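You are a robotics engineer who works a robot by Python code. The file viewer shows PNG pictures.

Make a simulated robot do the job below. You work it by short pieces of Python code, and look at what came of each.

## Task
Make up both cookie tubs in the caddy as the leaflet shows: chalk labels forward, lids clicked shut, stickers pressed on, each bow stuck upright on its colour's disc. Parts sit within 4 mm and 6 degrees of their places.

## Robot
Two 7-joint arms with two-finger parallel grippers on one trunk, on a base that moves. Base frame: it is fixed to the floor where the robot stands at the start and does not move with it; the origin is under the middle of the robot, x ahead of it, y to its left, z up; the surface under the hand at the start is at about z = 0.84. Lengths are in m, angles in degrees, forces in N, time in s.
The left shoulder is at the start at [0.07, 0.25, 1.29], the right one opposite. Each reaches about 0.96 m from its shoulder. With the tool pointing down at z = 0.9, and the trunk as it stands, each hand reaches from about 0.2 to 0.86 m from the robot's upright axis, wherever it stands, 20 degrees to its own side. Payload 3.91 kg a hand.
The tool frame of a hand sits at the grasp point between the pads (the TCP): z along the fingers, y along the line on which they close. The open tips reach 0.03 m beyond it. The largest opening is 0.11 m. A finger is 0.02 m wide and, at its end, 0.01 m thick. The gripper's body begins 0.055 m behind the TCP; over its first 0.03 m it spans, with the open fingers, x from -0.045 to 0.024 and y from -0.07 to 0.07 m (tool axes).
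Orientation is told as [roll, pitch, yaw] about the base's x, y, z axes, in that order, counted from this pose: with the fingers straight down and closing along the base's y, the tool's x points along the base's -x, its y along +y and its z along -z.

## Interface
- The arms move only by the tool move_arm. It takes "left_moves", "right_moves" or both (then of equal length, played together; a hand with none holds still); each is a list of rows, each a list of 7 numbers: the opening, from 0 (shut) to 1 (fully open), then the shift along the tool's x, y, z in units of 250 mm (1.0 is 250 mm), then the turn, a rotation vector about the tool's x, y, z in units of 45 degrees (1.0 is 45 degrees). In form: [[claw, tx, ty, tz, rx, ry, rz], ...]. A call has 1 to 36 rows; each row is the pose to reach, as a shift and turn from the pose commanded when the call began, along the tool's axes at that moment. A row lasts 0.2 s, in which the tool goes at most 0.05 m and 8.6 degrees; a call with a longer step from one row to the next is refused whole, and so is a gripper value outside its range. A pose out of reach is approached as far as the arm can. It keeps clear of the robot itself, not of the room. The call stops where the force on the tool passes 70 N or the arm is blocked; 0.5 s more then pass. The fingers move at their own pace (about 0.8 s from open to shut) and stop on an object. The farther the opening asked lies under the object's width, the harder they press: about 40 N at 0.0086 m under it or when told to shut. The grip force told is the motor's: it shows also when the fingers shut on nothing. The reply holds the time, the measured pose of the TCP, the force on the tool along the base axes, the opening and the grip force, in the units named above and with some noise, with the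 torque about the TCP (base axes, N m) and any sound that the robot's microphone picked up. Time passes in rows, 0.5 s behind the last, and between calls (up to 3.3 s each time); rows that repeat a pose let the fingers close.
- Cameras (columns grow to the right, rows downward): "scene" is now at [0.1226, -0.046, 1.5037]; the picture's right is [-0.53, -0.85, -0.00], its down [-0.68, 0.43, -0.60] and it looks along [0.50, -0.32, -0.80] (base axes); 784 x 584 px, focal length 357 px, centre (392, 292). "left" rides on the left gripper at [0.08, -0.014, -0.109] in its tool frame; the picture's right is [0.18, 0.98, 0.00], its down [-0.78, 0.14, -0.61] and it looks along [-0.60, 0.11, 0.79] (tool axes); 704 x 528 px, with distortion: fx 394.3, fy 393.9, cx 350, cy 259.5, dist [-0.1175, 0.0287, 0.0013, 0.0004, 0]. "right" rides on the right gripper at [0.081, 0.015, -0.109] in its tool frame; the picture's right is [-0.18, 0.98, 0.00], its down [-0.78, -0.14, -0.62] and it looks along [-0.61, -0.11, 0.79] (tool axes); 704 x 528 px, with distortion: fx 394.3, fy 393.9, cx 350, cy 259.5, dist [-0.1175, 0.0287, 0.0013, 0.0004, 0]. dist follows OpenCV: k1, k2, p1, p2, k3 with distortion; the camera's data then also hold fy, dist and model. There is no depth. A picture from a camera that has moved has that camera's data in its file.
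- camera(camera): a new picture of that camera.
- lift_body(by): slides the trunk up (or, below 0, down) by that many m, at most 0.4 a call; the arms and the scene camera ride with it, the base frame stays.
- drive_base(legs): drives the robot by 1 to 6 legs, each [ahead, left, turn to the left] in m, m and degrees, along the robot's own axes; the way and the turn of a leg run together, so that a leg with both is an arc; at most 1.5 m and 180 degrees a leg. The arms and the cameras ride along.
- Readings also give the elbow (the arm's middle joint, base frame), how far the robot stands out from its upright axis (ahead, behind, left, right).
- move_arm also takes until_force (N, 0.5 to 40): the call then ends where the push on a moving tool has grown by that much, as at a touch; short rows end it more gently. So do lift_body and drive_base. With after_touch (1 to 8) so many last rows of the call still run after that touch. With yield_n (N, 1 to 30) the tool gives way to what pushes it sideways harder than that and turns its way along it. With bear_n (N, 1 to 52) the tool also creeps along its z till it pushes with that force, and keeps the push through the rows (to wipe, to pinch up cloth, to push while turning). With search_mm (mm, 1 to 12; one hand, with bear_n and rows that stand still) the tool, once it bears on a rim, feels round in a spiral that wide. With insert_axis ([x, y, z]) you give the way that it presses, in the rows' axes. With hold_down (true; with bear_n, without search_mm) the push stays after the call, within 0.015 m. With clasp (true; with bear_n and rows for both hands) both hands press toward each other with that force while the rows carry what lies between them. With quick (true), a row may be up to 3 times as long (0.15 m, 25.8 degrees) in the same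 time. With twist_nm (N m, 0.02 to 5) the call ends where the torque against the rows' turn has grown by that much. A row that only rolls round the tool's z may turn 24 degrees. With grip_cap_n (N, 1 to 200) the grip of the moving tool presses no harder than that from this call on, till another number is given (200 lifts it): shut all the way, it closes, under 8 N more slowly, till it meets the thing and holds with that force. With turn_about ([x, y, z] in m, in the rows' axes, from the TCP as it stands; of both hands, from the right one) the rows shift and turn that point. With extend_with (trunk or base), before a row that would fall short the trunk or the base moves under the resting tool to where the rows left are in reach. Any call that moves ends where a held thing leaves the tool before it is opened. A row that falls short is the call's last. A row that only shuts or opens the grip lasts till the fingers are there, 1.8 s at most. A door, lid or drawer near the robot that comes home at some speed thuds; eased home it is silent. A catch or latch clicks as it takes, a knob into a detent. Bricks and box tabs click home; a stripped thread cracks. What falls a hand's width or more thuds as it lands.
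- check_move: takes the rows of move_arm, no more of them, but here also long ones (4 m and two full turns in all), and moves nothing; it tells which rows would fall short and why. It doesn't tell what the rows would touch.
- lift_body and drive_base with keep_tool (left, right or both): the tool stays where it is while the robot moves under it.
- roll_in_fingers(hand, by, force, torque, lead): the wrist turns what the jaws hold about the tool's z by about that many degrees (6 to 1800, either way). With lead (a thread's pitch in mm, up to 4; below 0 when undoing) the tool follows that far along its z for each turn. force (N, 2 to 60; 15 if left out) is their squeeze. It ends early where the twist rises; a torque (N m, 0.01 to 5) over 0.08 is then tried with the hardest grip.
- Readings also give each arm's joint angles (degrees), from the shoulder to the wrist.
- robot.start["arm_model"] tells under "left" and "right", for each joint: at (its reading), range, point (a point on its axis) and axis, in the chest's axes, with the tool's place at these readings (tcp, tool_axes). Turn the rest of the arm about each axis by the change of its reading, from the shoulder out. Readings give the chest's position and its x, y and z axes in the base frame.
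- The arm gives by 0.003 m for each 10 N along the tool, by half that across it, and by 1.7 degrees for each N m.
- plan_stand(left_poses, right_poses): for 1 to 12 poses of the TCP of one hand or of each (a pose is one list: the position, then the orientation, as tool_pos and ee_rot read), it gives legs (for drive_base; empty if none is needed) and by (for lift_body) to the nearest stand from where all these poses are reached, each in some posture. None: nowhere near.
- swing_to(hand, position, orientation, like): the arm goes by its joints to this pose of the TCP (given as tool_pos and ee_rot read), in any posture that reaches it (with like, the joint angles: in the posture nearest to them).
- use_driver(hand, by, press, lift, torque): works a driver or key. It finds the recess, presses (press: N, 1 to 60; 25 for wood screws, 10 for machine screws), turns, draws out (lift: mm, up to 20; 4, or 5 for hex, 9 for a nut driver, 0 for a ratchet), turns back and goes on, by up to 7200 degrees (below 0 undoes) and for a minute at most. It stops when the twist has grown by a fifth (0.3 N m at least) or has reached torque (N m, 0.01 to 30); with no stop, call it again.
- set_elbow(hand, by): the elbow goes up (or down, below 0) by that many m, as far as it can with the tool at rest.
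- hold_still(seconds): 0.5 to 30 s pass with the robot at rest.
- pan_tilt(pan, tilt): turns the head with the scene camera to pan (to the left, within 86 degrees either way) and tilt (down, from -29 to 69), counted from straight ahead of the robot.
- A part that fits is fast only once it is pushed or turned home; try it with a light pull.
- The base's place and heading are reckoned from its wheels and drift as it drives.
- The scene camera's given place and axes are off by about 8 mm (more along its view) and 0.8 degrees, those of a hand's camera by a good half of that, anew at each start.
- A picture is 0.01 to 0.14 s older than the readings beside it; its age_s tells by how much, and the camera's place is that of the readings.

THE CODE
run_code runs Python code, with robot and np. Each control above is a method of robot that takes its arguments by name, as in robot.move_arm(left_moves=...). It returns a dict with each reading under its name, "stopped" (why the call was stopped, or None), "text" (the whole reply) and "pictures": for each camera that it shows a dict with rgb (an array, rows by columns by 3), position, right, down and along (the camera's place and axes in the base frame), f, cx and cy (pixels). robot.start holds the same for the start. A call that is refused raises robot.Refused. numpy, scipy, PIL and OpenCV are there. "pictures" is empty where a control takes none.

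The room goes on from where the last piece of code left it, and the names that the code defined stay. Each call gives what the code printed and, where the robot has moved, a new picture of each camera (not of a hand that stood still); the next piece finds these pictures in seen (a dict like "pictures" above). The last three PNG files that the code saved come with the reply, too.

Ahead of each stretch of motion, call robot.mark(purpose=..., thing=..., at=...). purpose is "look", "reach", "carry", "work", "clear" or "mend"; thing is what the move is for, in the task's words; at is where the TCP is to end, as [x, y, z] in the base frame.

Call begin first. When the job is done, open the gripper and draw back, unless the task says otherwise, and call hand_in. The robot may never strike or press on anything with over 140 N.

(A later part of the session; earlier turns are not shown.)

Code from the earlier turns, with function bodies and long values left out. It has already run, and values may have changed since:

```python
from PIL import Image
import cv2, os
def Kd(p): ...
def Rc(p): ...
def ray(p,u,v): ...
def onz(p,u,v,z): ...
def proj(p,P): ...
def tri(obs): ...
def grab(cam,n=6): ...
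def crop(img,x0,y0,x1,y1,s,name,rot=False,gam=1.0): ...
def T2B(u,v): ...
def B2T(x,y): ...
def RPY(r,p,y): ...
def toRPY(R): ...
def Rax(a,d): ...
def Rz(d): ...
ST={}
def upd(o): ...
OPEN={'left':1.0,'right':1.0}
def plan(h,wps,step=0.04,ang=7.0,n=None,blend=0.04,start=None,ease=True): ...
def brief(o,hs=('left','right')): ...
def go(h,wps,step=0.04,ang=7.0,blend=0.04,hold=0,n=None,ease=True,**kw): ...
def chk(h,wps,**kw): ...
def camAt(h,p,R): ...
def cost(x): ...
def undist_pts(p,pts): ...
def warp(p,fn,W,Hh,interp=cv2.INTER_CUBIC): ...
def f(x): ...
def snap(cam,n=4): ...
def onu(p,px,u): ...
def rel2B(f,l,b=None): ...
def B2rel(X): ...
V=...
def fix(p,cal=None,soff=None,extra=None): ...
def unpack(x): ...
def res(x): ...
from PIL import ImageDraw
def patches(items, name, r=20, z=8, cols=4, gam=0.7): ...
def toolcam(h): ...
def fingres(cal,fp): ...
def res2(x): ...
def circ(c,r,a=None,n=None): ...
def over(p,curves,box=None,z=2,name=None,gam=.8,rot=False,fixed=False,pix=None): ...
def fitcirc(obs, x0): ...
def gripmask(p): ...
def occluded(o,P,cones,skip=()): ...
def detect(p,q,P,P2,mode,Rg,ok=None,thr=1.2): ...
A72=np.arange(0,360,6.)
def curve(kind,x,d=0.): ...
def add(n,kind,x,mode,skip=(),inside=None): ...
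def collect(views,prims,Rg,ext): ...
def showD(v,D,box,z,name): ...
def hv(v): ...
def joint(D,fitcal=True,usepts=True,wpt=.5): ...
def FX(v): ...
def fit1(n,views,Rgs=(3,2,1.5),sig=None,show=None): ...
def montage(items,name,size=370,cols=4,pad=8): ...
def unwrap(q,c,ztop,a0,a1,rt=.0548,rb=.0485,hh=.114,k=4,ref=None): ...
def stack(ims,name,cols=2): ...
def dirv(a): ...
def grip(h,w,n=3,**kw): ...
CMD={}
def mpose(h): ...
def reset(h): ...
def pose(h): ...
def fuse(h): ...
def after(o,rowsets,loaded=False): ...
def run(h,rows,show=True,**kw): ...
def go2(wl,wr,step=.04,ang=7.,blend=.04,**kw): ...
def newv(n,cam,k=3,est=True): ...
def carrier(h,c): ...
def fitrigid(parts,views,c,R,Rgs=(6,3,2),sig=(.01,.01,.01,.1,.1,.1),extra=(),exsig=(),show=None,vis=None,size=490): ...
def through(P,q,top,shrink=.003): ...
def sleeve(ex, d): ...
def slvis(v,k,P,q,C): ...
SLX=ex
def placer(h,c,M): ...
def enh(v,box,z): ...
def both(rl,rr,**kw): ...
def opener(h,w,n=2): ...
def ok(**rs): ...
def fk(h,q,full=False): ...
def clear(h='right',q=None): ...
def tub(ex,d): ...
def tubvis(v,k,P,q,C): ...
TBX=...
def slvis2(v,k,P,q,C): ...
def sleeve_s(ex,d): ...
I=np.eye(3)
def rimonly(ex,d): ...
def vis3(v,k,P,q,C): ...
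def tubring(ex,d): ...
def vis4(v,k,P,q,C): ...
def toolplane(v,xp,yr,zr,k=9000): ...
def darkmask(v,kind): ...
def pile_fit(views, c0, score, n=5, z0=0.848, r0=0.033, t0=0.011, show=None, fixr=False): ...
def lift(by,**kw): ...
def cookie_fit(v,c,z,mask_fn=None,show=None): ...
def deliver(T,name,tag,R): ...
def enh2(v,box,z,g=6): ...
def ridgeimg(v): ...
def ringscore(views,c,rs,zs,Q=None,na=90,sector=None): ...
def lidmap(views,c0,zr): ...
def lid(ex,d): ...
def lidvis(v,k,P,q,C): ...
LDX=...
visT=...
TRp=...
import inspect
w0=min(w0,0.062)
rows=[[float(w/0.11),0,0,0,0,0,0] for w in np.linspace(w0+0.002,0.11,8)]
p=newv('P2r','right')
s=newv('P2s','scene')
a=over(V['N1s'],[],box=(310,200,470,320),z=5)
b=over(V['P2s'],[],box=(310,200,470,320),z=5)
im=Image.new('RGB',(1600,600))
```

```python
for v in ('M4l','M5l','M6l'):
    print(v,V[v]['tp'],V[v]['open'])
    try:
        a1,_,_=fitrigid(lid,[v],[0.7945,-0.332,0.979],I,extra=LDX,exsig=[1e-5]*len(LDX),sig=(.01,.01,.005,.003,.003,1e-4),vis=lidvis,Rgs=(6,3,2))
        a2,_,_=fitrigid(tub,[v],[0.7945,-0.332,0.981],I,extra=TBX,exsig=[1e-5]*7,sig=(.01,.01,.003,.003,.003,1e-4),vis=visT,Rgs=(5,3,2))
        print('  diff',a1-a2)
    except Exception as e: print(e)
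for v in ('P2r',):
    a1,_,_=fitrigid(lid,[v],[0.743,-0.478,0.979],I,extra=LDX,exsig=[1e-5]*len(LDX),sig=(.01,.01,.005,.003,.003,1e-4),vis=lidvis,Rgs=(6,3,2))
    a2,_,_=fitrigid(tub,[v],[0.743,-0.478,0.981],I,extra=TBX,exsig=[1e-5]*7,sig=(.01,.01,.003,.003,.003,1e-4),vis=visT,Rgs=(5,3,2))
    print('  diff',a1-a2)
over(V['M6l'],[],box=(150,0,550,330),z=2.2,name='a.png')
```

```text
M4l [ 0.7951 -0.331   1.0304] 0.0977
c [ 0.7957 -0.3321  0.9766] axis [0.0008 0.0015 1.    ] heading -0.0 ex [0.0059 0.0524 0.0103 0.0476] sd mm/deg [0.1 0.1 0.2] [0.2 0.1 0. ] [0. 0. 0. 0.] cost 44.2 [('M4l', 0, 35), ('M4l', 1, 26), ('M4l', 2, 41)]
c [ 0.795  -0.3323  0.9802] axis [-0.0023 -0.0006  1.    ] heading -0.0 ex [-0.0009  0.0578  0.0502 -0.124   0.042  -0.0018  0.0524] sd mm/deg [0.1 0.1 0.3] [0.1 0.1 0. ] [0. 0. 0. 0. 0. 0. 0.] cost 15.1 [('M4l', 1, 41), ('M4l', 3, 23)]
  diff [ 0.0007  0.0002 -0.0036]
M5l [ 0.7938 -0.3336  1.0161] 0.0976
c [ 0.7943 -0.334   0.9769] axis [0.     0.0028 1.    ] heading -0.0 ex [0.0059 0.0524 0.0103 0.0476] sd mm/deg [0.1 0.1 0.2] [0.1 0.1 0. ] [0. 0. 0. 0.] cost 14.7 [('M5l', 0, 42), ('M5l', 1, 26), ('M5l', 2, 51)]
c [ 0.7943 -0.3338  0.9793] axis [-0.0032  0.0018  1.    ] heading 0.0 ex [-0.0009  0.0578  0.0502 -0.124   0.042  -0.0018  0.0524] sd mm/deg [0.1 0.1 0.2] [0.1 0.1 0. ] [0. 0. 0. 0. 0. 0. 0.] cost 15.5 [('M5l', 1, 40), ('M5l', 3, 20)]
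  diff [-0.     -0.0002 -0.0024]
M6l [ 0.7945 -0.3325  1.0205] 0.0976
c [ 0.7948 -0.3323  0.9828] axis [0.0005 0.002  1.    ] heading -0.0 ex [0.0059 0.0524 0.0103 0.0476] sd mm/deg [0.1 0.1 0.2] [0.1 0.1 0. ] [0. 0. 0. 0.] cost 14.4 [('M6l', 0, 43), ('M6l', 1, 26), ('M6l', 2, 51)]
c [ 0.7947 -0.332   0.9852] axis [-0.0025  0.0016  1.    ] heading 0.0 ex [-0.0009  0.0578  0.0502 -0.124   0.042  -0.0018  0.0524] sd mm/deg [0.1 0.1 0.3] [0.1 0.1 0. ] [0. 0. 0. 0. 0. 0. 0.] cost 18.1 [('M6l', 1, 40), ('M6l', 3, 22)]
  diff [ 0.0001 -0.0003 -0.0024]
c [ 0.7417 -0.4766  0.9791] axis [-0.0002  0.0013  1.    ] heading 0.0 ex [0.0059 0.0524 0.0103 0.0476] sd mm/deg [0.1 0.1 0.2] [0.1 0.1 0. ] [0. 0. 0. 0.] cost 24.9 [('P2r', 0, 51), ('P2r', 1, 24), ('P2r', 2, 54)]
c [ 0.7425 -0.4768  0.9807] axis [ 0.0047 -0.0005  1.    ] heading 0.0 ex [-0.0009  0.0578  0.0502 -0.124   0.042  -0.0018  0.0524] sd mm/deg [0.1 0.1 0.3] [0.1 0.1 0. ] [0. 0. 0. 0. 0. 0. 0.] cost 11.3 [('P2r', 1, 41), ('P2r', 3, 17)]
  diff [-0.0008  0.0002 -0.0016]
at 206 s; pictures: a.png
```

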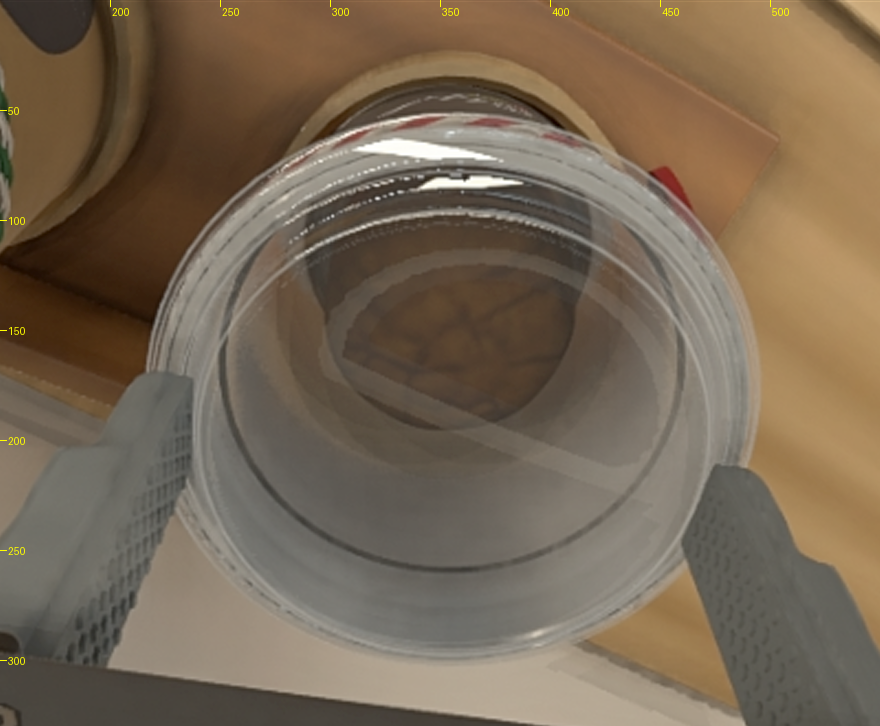

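```python
Rr=RPY(0,0,-10); xy=np.array([0.7424,-0.4771])
robot.mark(purpose='work',thing='press right lid home and try it with a light pull',at=[float(xy[0]),float(xy[1]),1.015])
o=go('right',[([*xy,1.026],Rr,0.104),([*xy,1.010],Rr,0.104)],step=.0035,blend=.002,ease=False,until_force=8)
p=newv('P3r','right',k=1)
```

```text
(pose reset; off by [-0.0017 -0.0049  0.0078] 1.6 )
t 207.5 stopped: stopped in row 5 (right hand): the force on the tool changed by as much as was asked; the commanded pose now lies on the row's line, as far along as the tool got
right [0.7407, -0.482, 1.0178] [-1.5, 0.4, -10.4] F [0.7, 1.5, 1.3] T [0.15, -0.04, -0.03] open 0.1037 grip 0.8 q [72.5, 22.4, -85.6, 72.8, 74.3, -84.1, 41.6] elb [0.4156, -0.6514, 1.2614]
  > right joints allow a turn about the tool's z of: [130.0, -210.0]
  > stops so far: 1
  > stopped in row 5 (right hand): the force on the tool changed by as much as was asked; the commanded pose now lies on the row's line, as far along as the tool got
  est [ 0.7407 -0.482   1.0178] [ -1.5   0.4 -10.4]
at 207 s; pictures: scene, right
```

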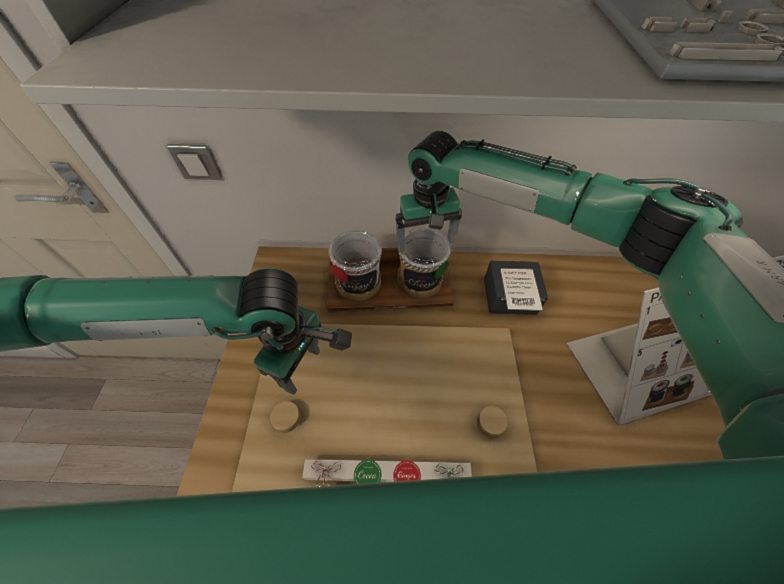

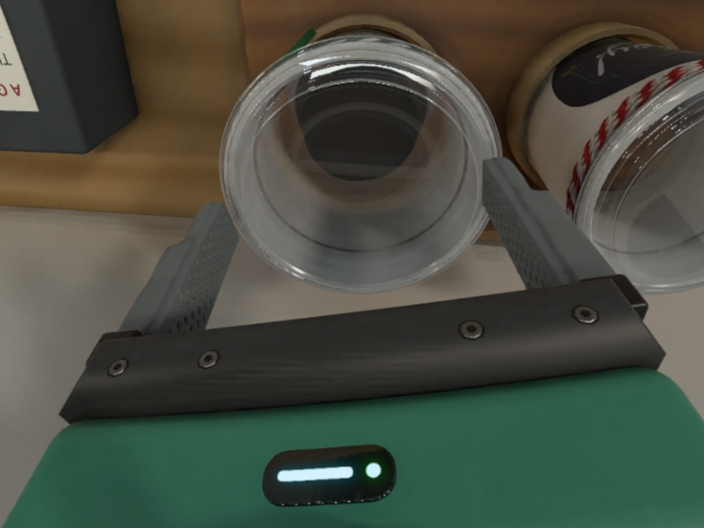

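```python
robot.mark(purpose='work',thing='press right lid home and try it with a light pull',at=[float(xy[0]),float(xy[1]),1.016])
o=go('right',[([*xy,1.019],Rr,0.104)],step=.003,ang=1,ease=False,hold=1)
p=newv('P4r','right',k=2)
a1,M1,_=fitrigid(lid,['P4r'],[0.743,-0.478,0.979],I,extra=LDX,exsig=[1e-5]*len(LDX),sig=(.01,.01,.005,.03,.03,1e-4),vis=lidvis,Rgs=(6,3,2))
a2,_,_=fitrigid(tub,['P4r'],[0.743,-0.478,0.981],I,extra=TBX,exsig=[1e-5]*7,sig=(.01,.01,.003,.01,.01,1e-4),vis=visT,Rgs=(5,3,2))
print(a1-a2)
```

```text
t 208.2 stopped: None
right [0.742, -0.4787, 1.0177] [-0.5, 0.4, -10.3] F [-0.3, -0.4, 0.3] T [0.01, 0.01, 0.02] open 0.1036 grip 0.1 q [72.3, 22.3, -85.2, 72.6, 74.6, -83.8, 41.5] elb [0.413, -0.6514, 1.2584]
  > right joints allow a turn about the tool's z of: [130.0, -210.0]
  > stops so far: 1
  est [ 0.7422 -0.4779  1.0183] [ -0.2   0.2 -10.1]
c [ 0.7424 -0.4787  0.9793] axis [-0.0033 -0.0028  1.    ] heading -0.0 ex [0.0059 0.0524 0.0103 0.0476] sd mm/deg [0.1 0.1 0.2] [0.2 0.3 0. ] [0. 0. 0. 0.] cost 19.4 [('P4r', 0, 35), ('P4r', 1, 19), ('P4r', 2, 54)]
c [ 0.7424 -0.4776  0.9821] axis [0.0012 0.0159 0.9999] heading -0.0 ex [-0.0009  0.0578  0.0502 -0.124   0.042  -0.0018  0.0524] sd mm/deg [0.1 0.1 0.3] [0.2 0.2 0. ] [0. 0. 0. 0. 0. 0. 0.] cost 17.5 [('P4r', 1, 41), ('P4r', 3, 21)]
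[ 0.     -0.0011 -0.0028]
at 208 s; pictures: scene, right
```

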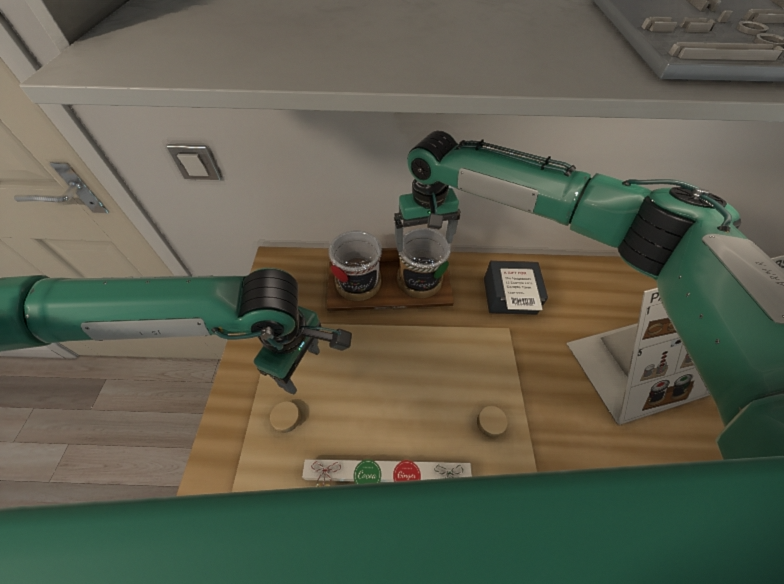

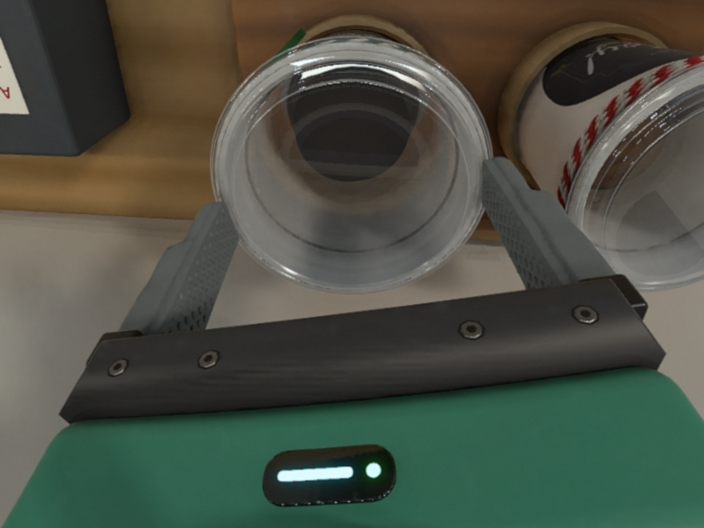

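```python
xy=CMD['right'][0][:2].copy(); xy[1]-=0.0003
o=go('right',[([*xy,1.010],Rr,0.104)],step=.0015,ease=False,until_force=6)
z0=ST['right_tool_pos'][2]
print(o['text'].split('\n')[-3:])
```

```text
(pose reset; off by [ 0.0005 -0.0003  0.006 ] 0.7 )
t 209.8 stopped: stopped in row 5 (right hand): the force on the tool changed by as much as was asked; the commanded pose now lies on the row's line, as far along as the tool got
right [0.7427, -0.4785, 1.016] [-0.5, 0.3, -10.3] F [-1.0, -0.6, 0.6] T [-0.02, -0.04, 0.0] open 0.1036 grip 0.1 q [72.1, 22.2, -85.1, 72.6, 74.3, -83.6, 41.5] elb [0.4128, -0.6476, 1.258]
  > right joints allow a turn about the tool's z of: [170.0, -210.0]
  > stops so far: 1
  > stopped in row 5 (right hand): the force on the tool changed by as much as was asked; the commanded pose now lies on the row's line, as far along as the tool got
  est [ 0.7427 -0.4785  1.016 ] [ -0.5   0.3 -10.3]
['head pan, tilt: [-3.1, 54.0]', 'stops so far: 1', "stopped in row 5 (right hand): the force on the tool changed by as much as was asked; the commanded pose now lies on the row's line, as far along as the tool got"]
at 210 s; pictures: scene
```

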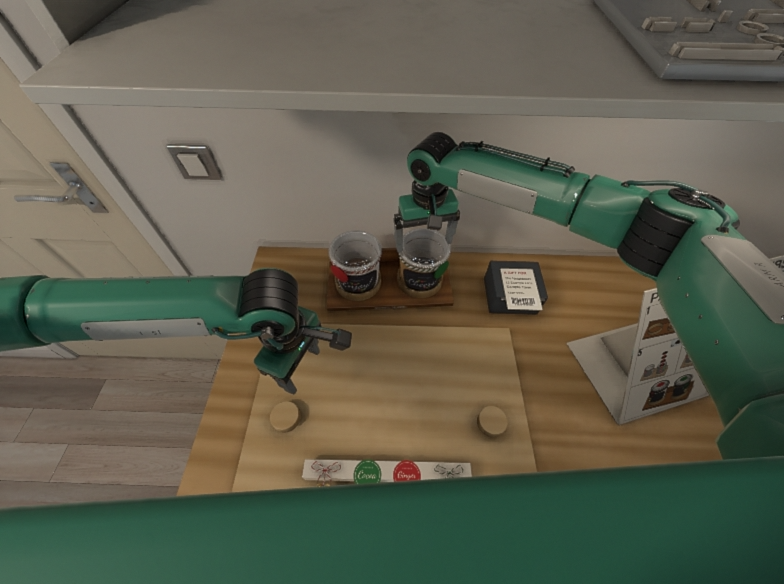

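```python
o=grip('right',0.093,n=4,grip_cap_n=12)
f0=np.array(ST['right_force'])
if 0.096<ST['right_opening']<0.1:
    o=run('right',[[OPEN['right'],0,0,-z/250,0,0,0] for z in (1.5,3.5,5,5,5,5)])
    p=newv('P5r','right',k=1,est=False)
    a1,M1,_=fitrigid(lid,['P5r'],[0.743,-0.478,0.983],I,extra=LDX,exsig=[1e-5]*len(LDX),sig=(.01,.01,.005,.03,.03,1e-4),vis=lidvis,Rgs=(6,3,2))
    a2,_,_=fitrigid(tub,['P5r'],[0.743,-0.478,0.984],I,extra=TBX,exsig=[1e-5]*7,sig=(.01,.01,.005,.01,.01,1e-4),vis=visT,Rgs=(5,3,2))
    print(a1-a2)
```

```text
t 211.4 stopped: None
right [0.7408, -0.4787, 1.0165] [-0.3, 0.0, -9.9] F [-0.2, -1.6, 3.6] T [0.03, 0.01, 0.04] open 0.097 grip 10.4 q [72.0, 22.4, -84.9, 72.8, 74.3, -83.4, 41.0] elb [0.4108, -0.6525, 1.2578]
  > right joints allow a turn about the tool's z of: [170.0, -210.0]
  > stops so far: 1
  est [ 0.7427 -0.4785  1.016 ] [ -0.5   0.3 -10.3]
  (pose reset; off by [-0.0005  0.001  -0.0024] 0.5 )
t 212.6 stopped: stopped in row 4 (right hand): the held thing left the tool; the commanded pose is now the measured one
right [0.7422, -0.4775, 1.0186] [-0.4, 0.2, -9.8] F [0.2, -0.5, 0.2] T [-0.09, 0.0, 0.03] open 0.0977 grip 0.5 q [72.2, 22.5, -84.8, 73.1, 74.3, -83.7, 41.2] elb [0.4122, -0.6514, 1.259]
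  > right joints allow a turn about the tool's z of: [170.0, -210.0]
  > stops so far: 1
  > stopped in row 4 (right hand): the held thing left the tool; the commanded pose is now the measured one
  est [ 0.7422 -0.4775  1.0186] [-0.4  0.2 -9.8]
c [ 0.7436 -0.4784  0.9807] axis [-0.0281 -0.0163  0.9995] heading -0.0 ex [0.0059 0.0524 0.0103 0.0476] sd mm/deg [0.1 0.1 0.2] [0.3 0.3 0. ] [0. 0. 0. 0.] cost 38.7 [('P5r', 0, 27), ('P5r', 1, 19), ('P5r', 2, 38)]
c [ 0.7417 -0.4788  0.9817] axis [0.0069 0.0179 0.9998] heading -0.0 ex [-0.0009  0.0578  0.0502 -0.124   0.042  -0.0018  0.0524] sd mm/deg [0.1 0.1 0.3] [0.2 0.2 0. ] [0. 0. 0. 0. 0. 0. 0.] cost 18.9 [('P5r', 1, 40), ('P5r', 3, 24)]
[ 0.002   0.0004 -0.001 ]
at 213 s; pictures: scene, right
```

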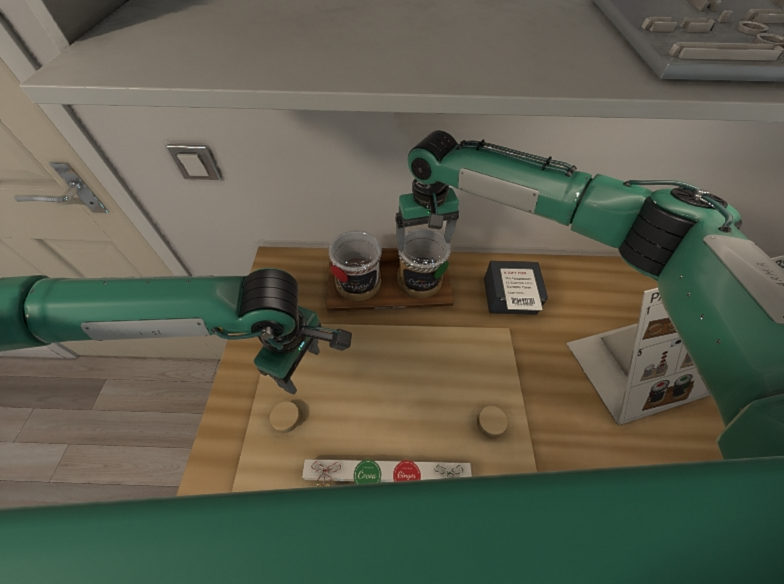

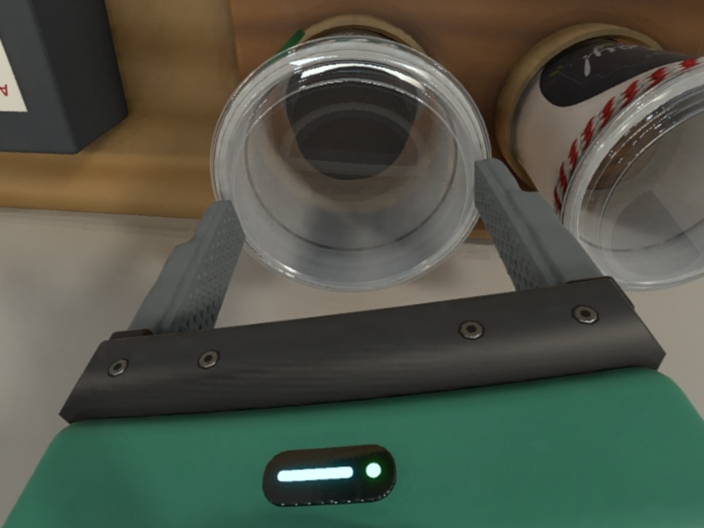

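```python
SR=np.array([0.3422,-0.2613,0.876]); SG=np.array([0.3707,-0.1973,0.876])
pr=CMD['right'][0]
rr=plan('right',[(pr+[0,0,0.012],None,0.108),(pr+[-0.02,0,0.04],None,0.108),([0.60,-0.47,1.06],RPY(0,0,20),0.08),([0.50,-0.46,1.02],RPY(0,0,45),0.066)],step=0.035)
rl=plan('left',[([0.40,-0.235,0.985],RPY(0,0,62),0.066),([SR[0],SR[1],0.94],RPY(0,0,66),0.066)],step=0.035,n=len(rr))
ok(left=rl,right=rr)
for h,y,S_,T_ in (('left',66,SR,[0.7945,-0.332]),('right',66,SG,[0.743,-0.4776]),('right',-114,SG,[0.743,-0.4776])):
    rows=plan(h,[([0.50,S_[1]+(0.08 if h=='left' else -0.15),1.03],RPY(0,0,y),None),([S_[0],S_[1],0.96],RPY(0,0,y),None),([S_[0],S_[1],0.903],None,None),([S_[0],S_[1],0.96],None,None),([*T_,1.05],RPY(0,0,y+4.4),None),([*T_,1.015],None,None)],step=0.05,ang=10)
    print(h,y); ok(**{h:rows})
```

```text
{'left': 11, 'right': 11} every row is in reach
left 66
{'left': 20} every row is in reach
right 66
{'right': 26} every row is in reach
right -114
{'right': 29} right hand would fall short: row 13, 14, 15, 18, 19 (row 13: joint 6, 7 at its end (1 is at the shoulder); short by 0.036 m and 0.0 degrees; another posture of the arm reaches the last pose; with extend_with the robot looks for a place from which the rows are in reach)
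at 213 s; pictures: scene
```

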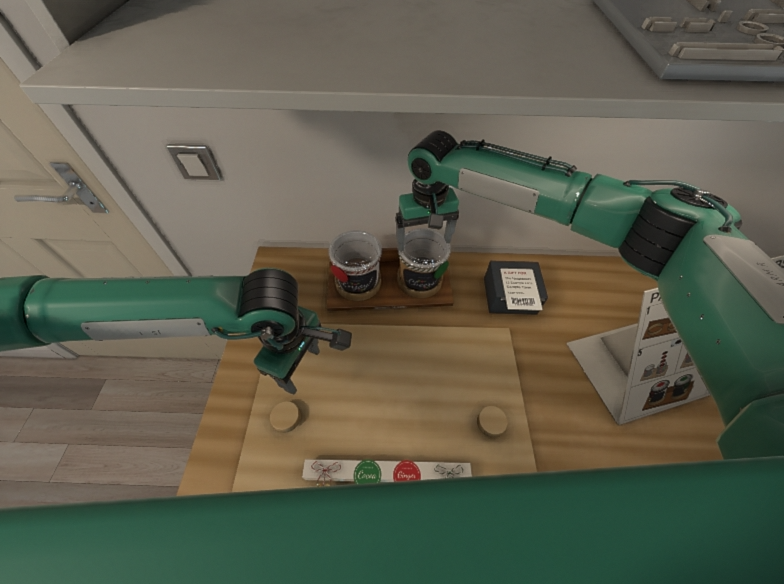

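```python
rr=[[0.108/0.11,0,0,0,0,0,0]]+rr
rr[1][0]=0.108/0.11
rl=plan('left',[([0.40,-0.235,0.985],RPY(0,0,62),0.066),([SR[0],SR[1],0.94],RPY(0,0,66),0.066)],step=0.035,n=len(rr))
robot.mark(purpose='reach',thing='red sticker',at=[float(SR[0]),float(SR[1]),0.904])
o=both(rl,rr)
print(clear('right'))
newv('Q0l','left');newv('Q0r','right');newv('Q0s','scene')
over(V['Q0l'],[circ(SR,.0249,A72),circ(SG,.0249,A72)],box=(150,0,550,330),z=3,name='a.png')
```

```text
t 215.8 stopped: None
left [0.3416, -0.2618, 0.9397] [0.1, 0.0, 65.9] F [-0.8, 0.0, 0.4] T [0.03, 0.0, -0.06] open 0.066 grip 0.1 q [49.0, 10.3, -102.7, 122.0, -134.6, 96.0, 19.3] elb [0.5824, 0.0197, 1.1084]
right [0.4995, -0.463, 1.0205] [-0.3, -0.2, 45.1] F [1.2, -0.1, -0.6] T [0.01, 0.0, 0.0] open 0.0721 grip 0.1 q [68.8, 47.0, -92.1, 121.5, 67.8, -82.6, 11.7] elb [0.2798, -0.7564, 1.2671]
  > left joints allow a turn about the tool's z of: [230.0, -180.0]
  > right joints allow a turn about the tool's z of: [180.0, -190.0]
  > stops so far: 1
  est left [ 0.342  -0.2614  0.9399] [ 0. -0. 66.]
  est right [ 0.4998 -0.4615  1.0202] [-0.1 -0.1 45. ]
(np.float64(0.167), np.float64(0.159))
at 216 s; pictures: scene, right, left, a.png
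```

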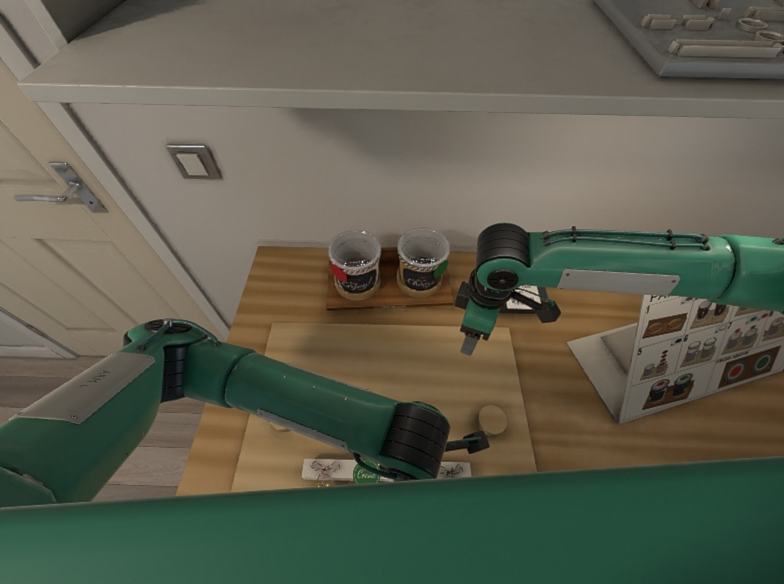

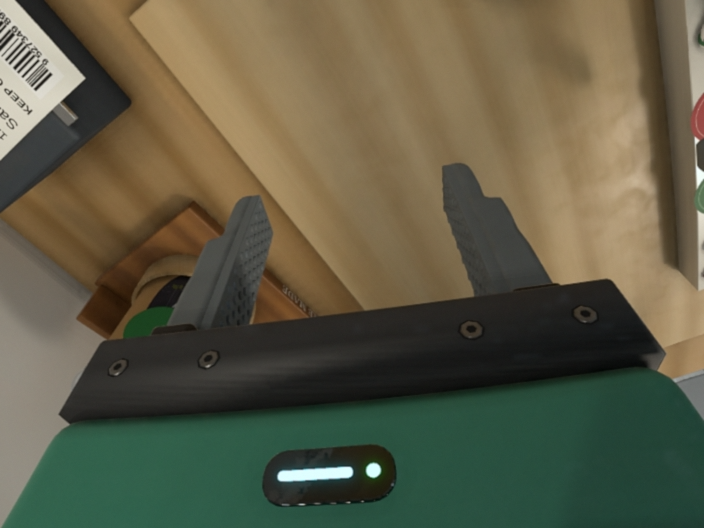

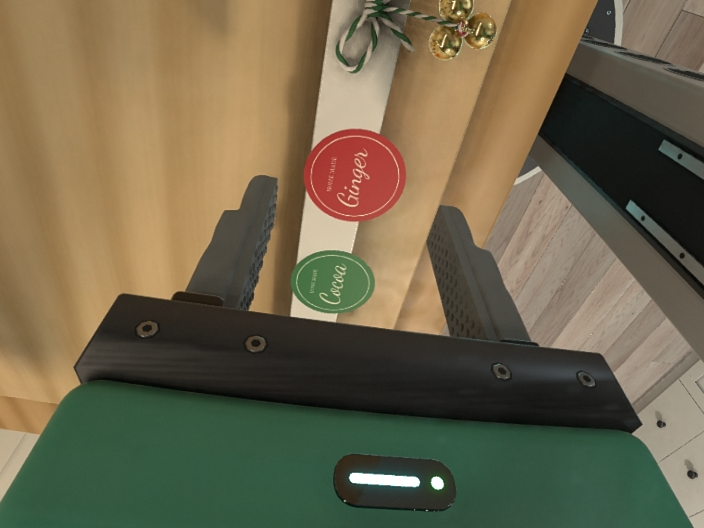

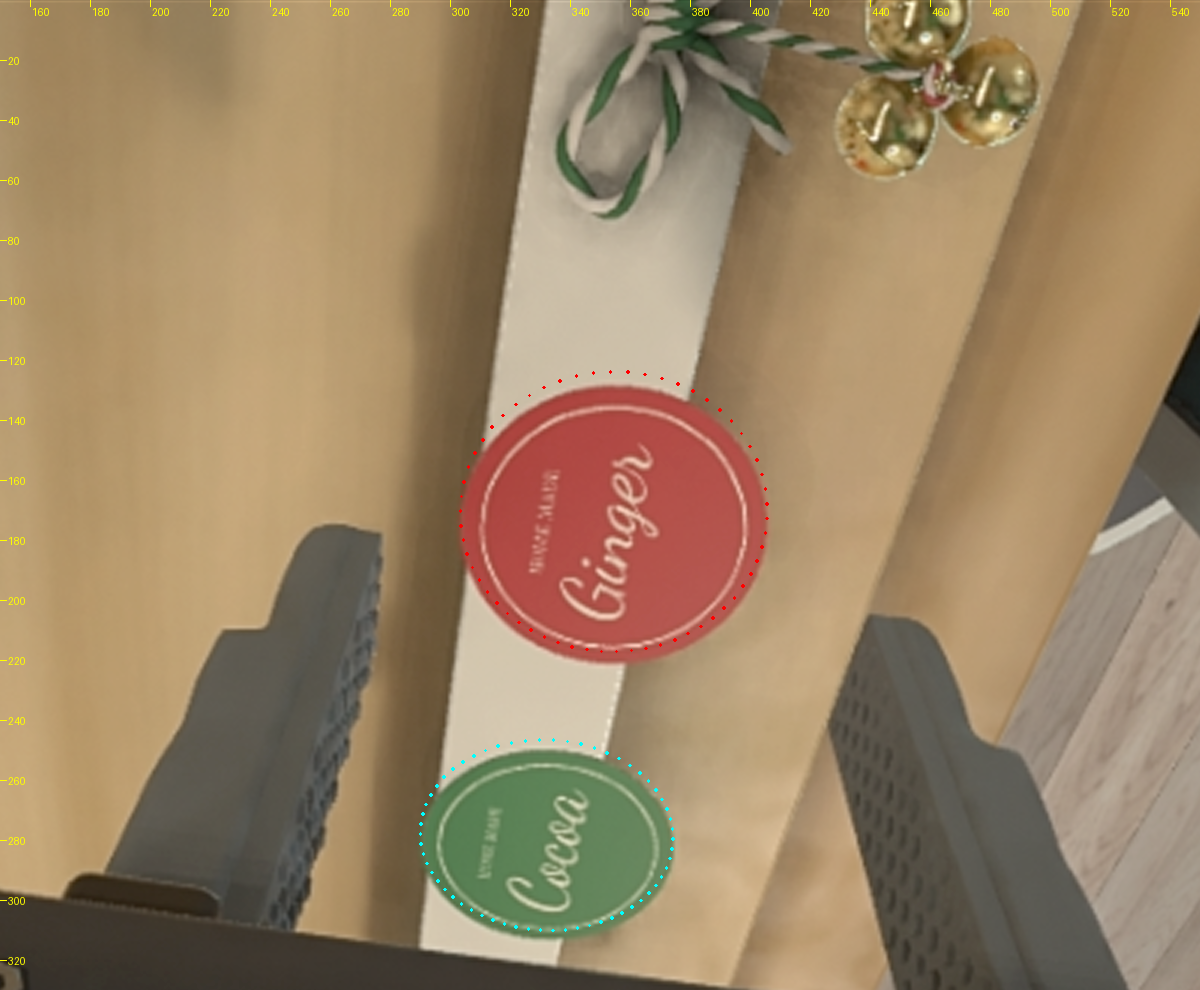

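```python
def stk(ex,d): return [(circ([0,0,0],ex[0],A72+d),'edge')]
sr,_,_=fitrigid(stk,['Q0l'],SR,I,extra=[.025],exsig=[1e-5],sig=(.01,.01,.01,.002,.002,1e-4),Rgs=(7,3,2))
sg,_,_=fitrigid(stk,['Q0l'],SG,I,extra=[.025],exsig=[1e-5],sig=(.01,.01,.01,.002,.002,1e-4),Rgs=(7,3,2))
sr,_,_=fitrigid(stk,['Q0l'],SR,I,extra=[.025],exsig=[1e-2],sig=(.01,.01,1e-5,.002,.002,1e-4),Rgs=(7,3,2),show='b.png')
def rect(v,c,head,half=(.06,.06),s=8000,n=None,up=None,grid=.01,name=None,gam=.8):
    """view v drawn on a plane through c; picture-up = heading head (flat plane) or given up/normal"""
    q=FX(v); 
    if n is None: u=np.array([np.cos(np.radians(head)),np.sin(np.radians(head)),0]); n=np.array([0,0,1.])
    else: u=np.array(up,float); n=np.array(n,float)
    r=np.cross(u,n); W_,H_=int(2*half[0]*s),int(2*half[1]*s)
    a,b=np.meshgrid((np.arange(W_)-W_/2)/s,(H_/2-np.arange(H_))/s)
    P=np.array(c)+a[...,None]*r+b[...,None]*u
    uv=proj(q,P.reshape(-1,3)).reshape(H_,W_,2).astype(np.float32)
    im=cv2.remap(V[v]['rgb'],uv[...,0],uv[...,1],cv2.INTER_CUBIC); im=Image.fromarray((255*(im/255.)**gam).astype(np.uint8)); d=ImageDraw.Draw(im)
    if grid:
        for i in range(-20,21):
            for j in range(-20,21):
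                x,y=W_/2+i*grid*s,H_/2-j*grid*s; k=5 if i==j==0 else 2
                d.line([x-k,y,x+k,y],fill='blue'); d.line([x,y-k,x,y+k],fill='blue')
    d.text((4,4),v,fill='yellow')
    if name: im.save(name)
    return im
rect('Q0l',(SR+SG)/2,-24,half=(.075,.04),s=9000,name='a.png')
```

```text
c [ 0.3428 -0.2593  0.8762] axis [ 0.0001 -0.      1.    ] heading 0.0 ex [0.025] sd mm/deg [0.1 0.2 0.5] [0.1 0.1 0. ] [0.] cost 0.8 [('Q0l', 0, 60)]
c [ 0.3711 -0.1954  0.8766] axis [ 0.     -0.0001  1.    ] heading 0.0 ex [0.025] sd mm/deg [0.2 0.6 0.7] [0.1 0.1 0. ] [0.] cost 1.2 [('Q0l', 0, 60)]
c [ 0.3428 -0.2591  0.876 ] axis [ 0.0001 -0.      1.    ] heading 0.0 ex [0.025] sd mm/deg [0.1 0.1 0. ] [0.1 0.1 0. ] [0.1] cost 0.8 [('Q0l', 0, 60)]
at 216 s; pictures: b.png, a.png
```

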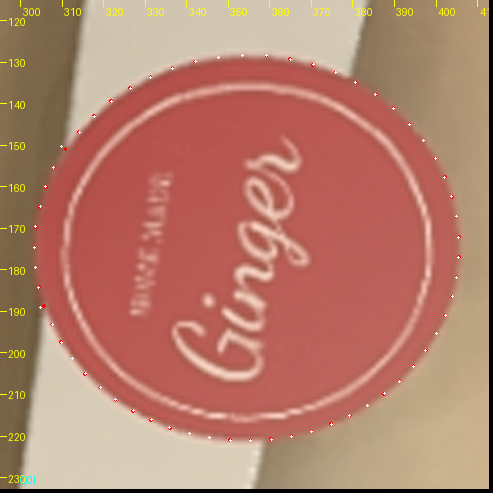

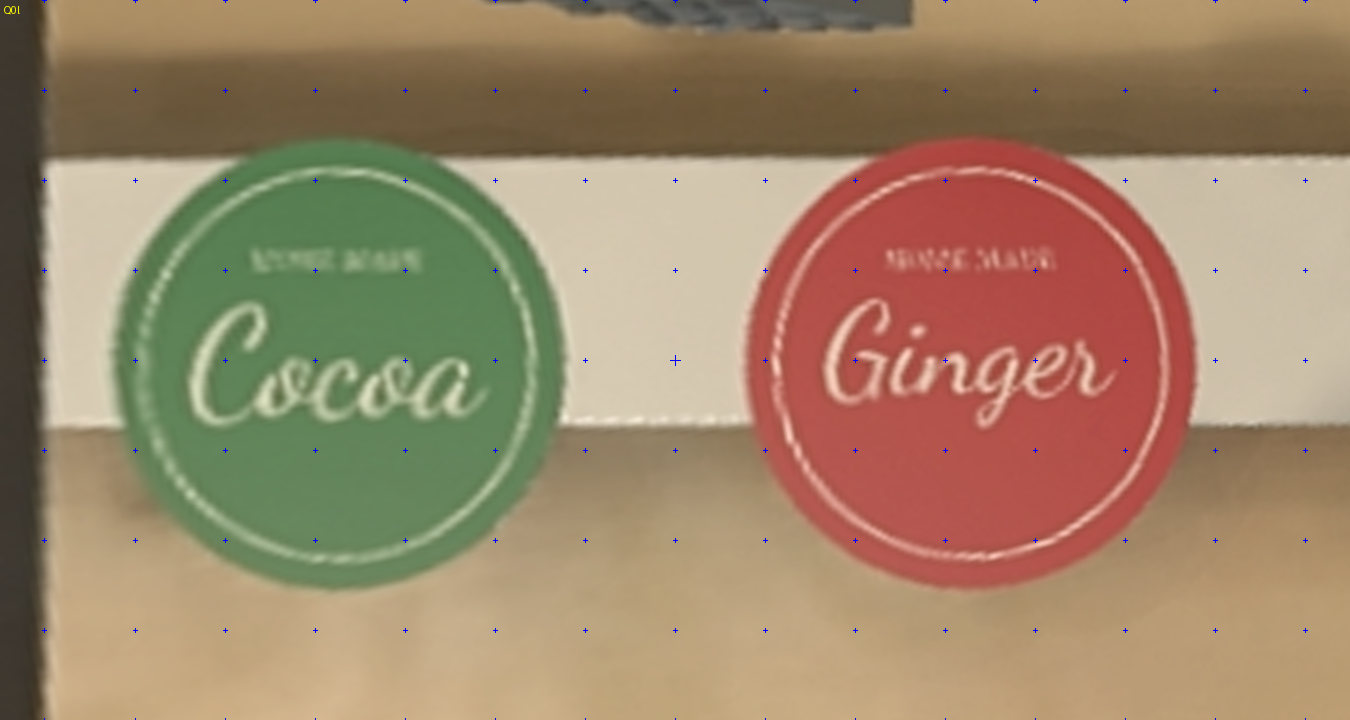

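```python
SR=np.array([0.3428,-0.2592,0.8762]); SG=np.array([0.3711,-0.1954,0.8762])
Rk=RPY(0,0,66)
robot.mark(purpose='reach',thing='red sticker',at=[float(SR[0]),float(SR[1]),0.9035])
o=go('left',[([SR[0],SR[1],0.92],Rk,0.06),([SR[0],SR[1],0.9035],Rk,0.058)],step=0.012,blend=.005)
newv('Q1l','left',k=2)
sr,_,_=fitrigid(stk,['Q1l'],SR,I,extra=[.025],exsig=[1e-5],sig=(.01,.01,.01,.002,.002,1e-4),Rgs=(7,3,2))
print('sticker in tool',CMD['left'][1].T@(sr-CMD['left'][0]))
over(V['Q1l'],[circ(sr,.025,A72)],box=(200,50,520,330),z=3.5,name='a.png')
```

```text
t 217.3 stopped: None
left [0.3423, -0.2611, 0.9033] [-0.1, -0.2, 66.0] F [0.5, -0.9, 0.1] T [-0.01, 0.02, -0.01] open 0.0583 grip 0.0 q [47.2, 11.0, -105.5, 118.2, -138.0, 92.1, 17.7] elb [0.5757, 0.0261, 1.0992]
  > left joints allow a turn about the tool's z of: [230.0, -180.0]
  > stops so far: 1
  est [ 0.3427 -0.2597  0.9034] [-0. -0. 66.]
c [ 0.3429 -0.2598  0.8768] axis [ 0.0003 -0.      1.    ] heading 0.0 ex [0.025] sd mm/deg [0.1 0.2 0.4] [0.1 0.1 0. ] [0.] cost 1.2 [('Q1l', 0, 60)]
sticker in tool [ 0.     -0.0002  0.0266]
at 217 s; pictures: scene, right, left, a.png
```

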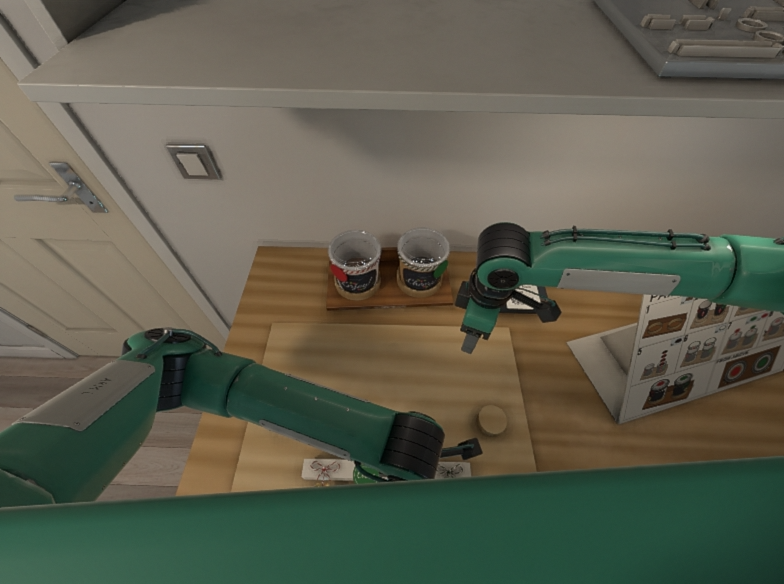

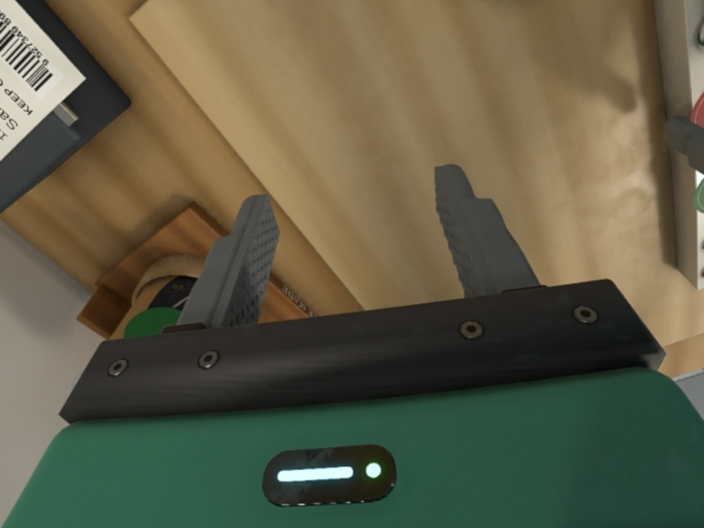

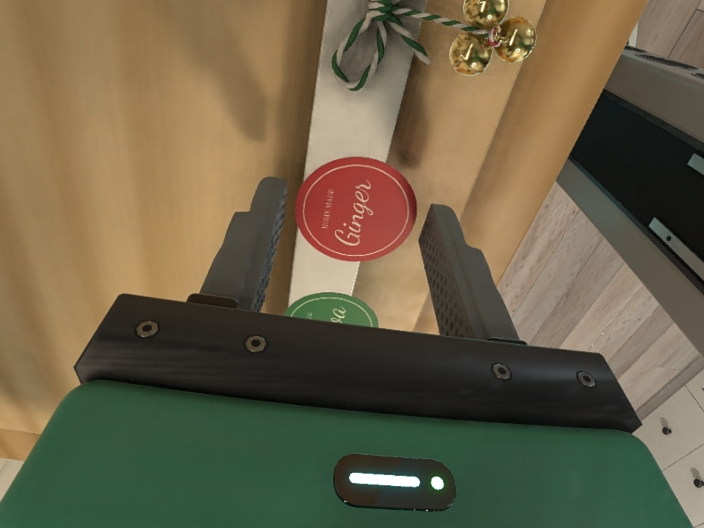

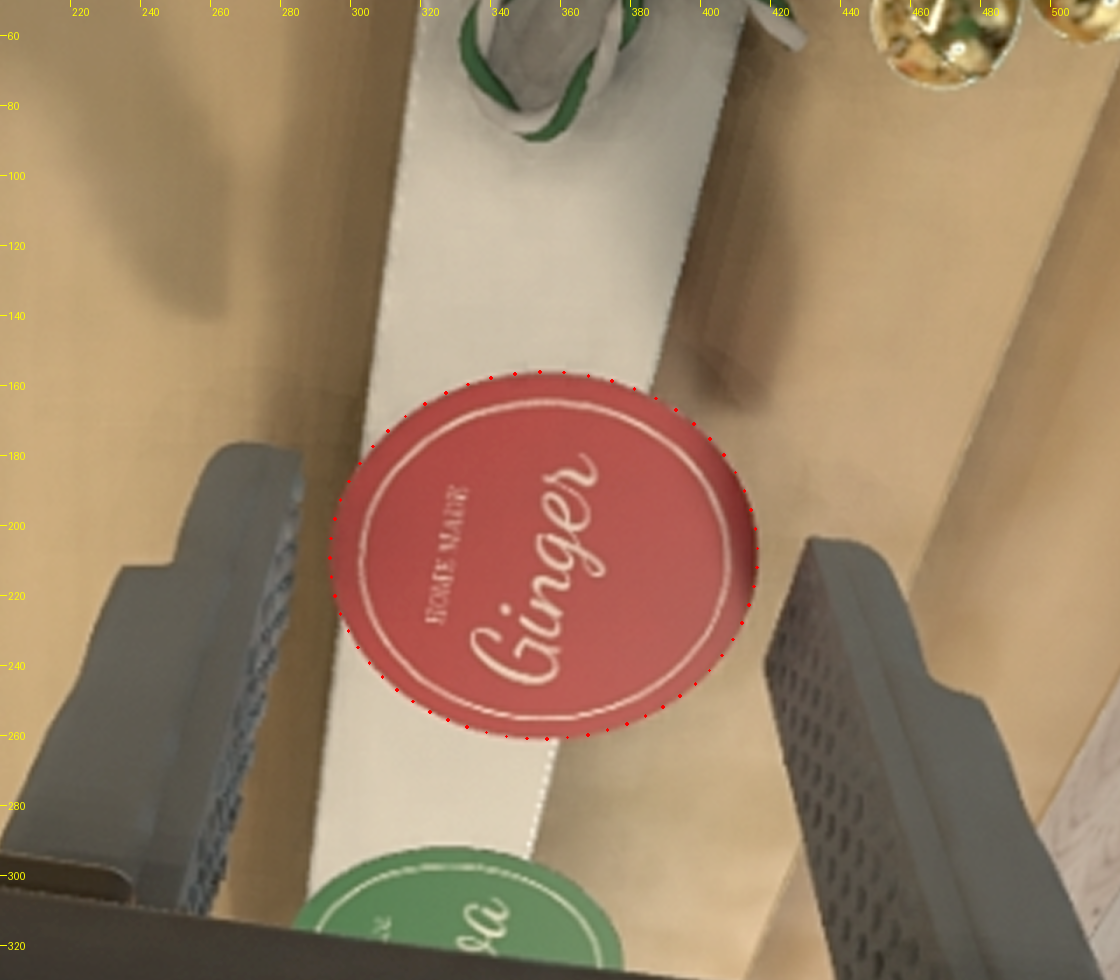

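```python
o=grip('left',0.045,n=3,grip_cap_n=6)
if 0.047<ST['left_opening']<0.052:
    robot.mark(purpose='carry',thing='red sticker',at=[0.7945,-0.332,1.02])
    pl_=CMD['left'][0]
    o=go('left',[(pl_+[0,0,0.02],None,None)],step=0.006)
newv('Q2l','left',k=2)
sr,sM,_=fitrigid(stk,['Q2l'],CMD['left'][0]-[0,0,.0266],I,extra=[.025],exsig=[1e-5],sig=(.01,.01,.01,.2,.2,1e-4),Rgs=(7,3,2))
print('sticker in tool',CMD['left'][1].T@(sr-CMD['left'][0]))
over(V['Q2l'],[circ(sr,.025,A72,sM[:,2])],box=(200,50,520,330),z=3.5,name='a.png')
```

```text
t 219.3 stopped: None
left [0.3425, -0.2616, 0.9032] [0.0, 0.1, 66.0] F [0.4, -2.9, 0.4] T [-0.08, 0.02, 0.05] open 0.0482 grip 7.7 q [47.2, 11.2, -105.3, 118.2, -137.9, 91.8, 17.6] elb [0.5737, 0.0268, 1.0972]
  > left joints allow a turn about the tool's z of: [230.0, -180.0]
  > stops so far: 1
  est [ 0.3426 -0.2602  0.9034] [-0. -0. 66.]
  (pose reset; off by [ 0.0013  0.0009 -0.0078] 0.1 )
t 220.5 stopped: stopped in row 5 (left hand): the held thing left the tool; the commanded pose is now the measured one
left [0.3439, -0.2593, 0.9156] [0.1, 0.0, 66.0] F [0.3, 0.6, -0.2] T [0.01, -0.01, 0.0] open 0.0454 grip 0.0 q [47.9, 11.2, -104.4, 119.8, -136.6, 93.2, 18.1] elb [0.5778, 0.0261, 1.1026]
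  > left joints allow a turn about the tool's z of: [230.0, -180.0]
  > stops so far: 1
  > stopped in row 5 (left hand): the held thing left the tool; the commanded pose is now the measured one
  est [ 0.3439 -0.2593  0.9156] [ 0.1  0.  66. ]
c [ 0.3428 -0.2566  0.8813] axis [-0.0631 -0.2364  0.9696] heading -0.4 ex [0.025] sd mm/deg [0.2 0.7 1.5] [2.3 1.9 0. ] [0.] cost 10.5 [('Q2l', 0, 30)]
sticker in tool [-0.0021  0.0021  0.0343]
at 221 s; pictures: scene, left, a.png
```

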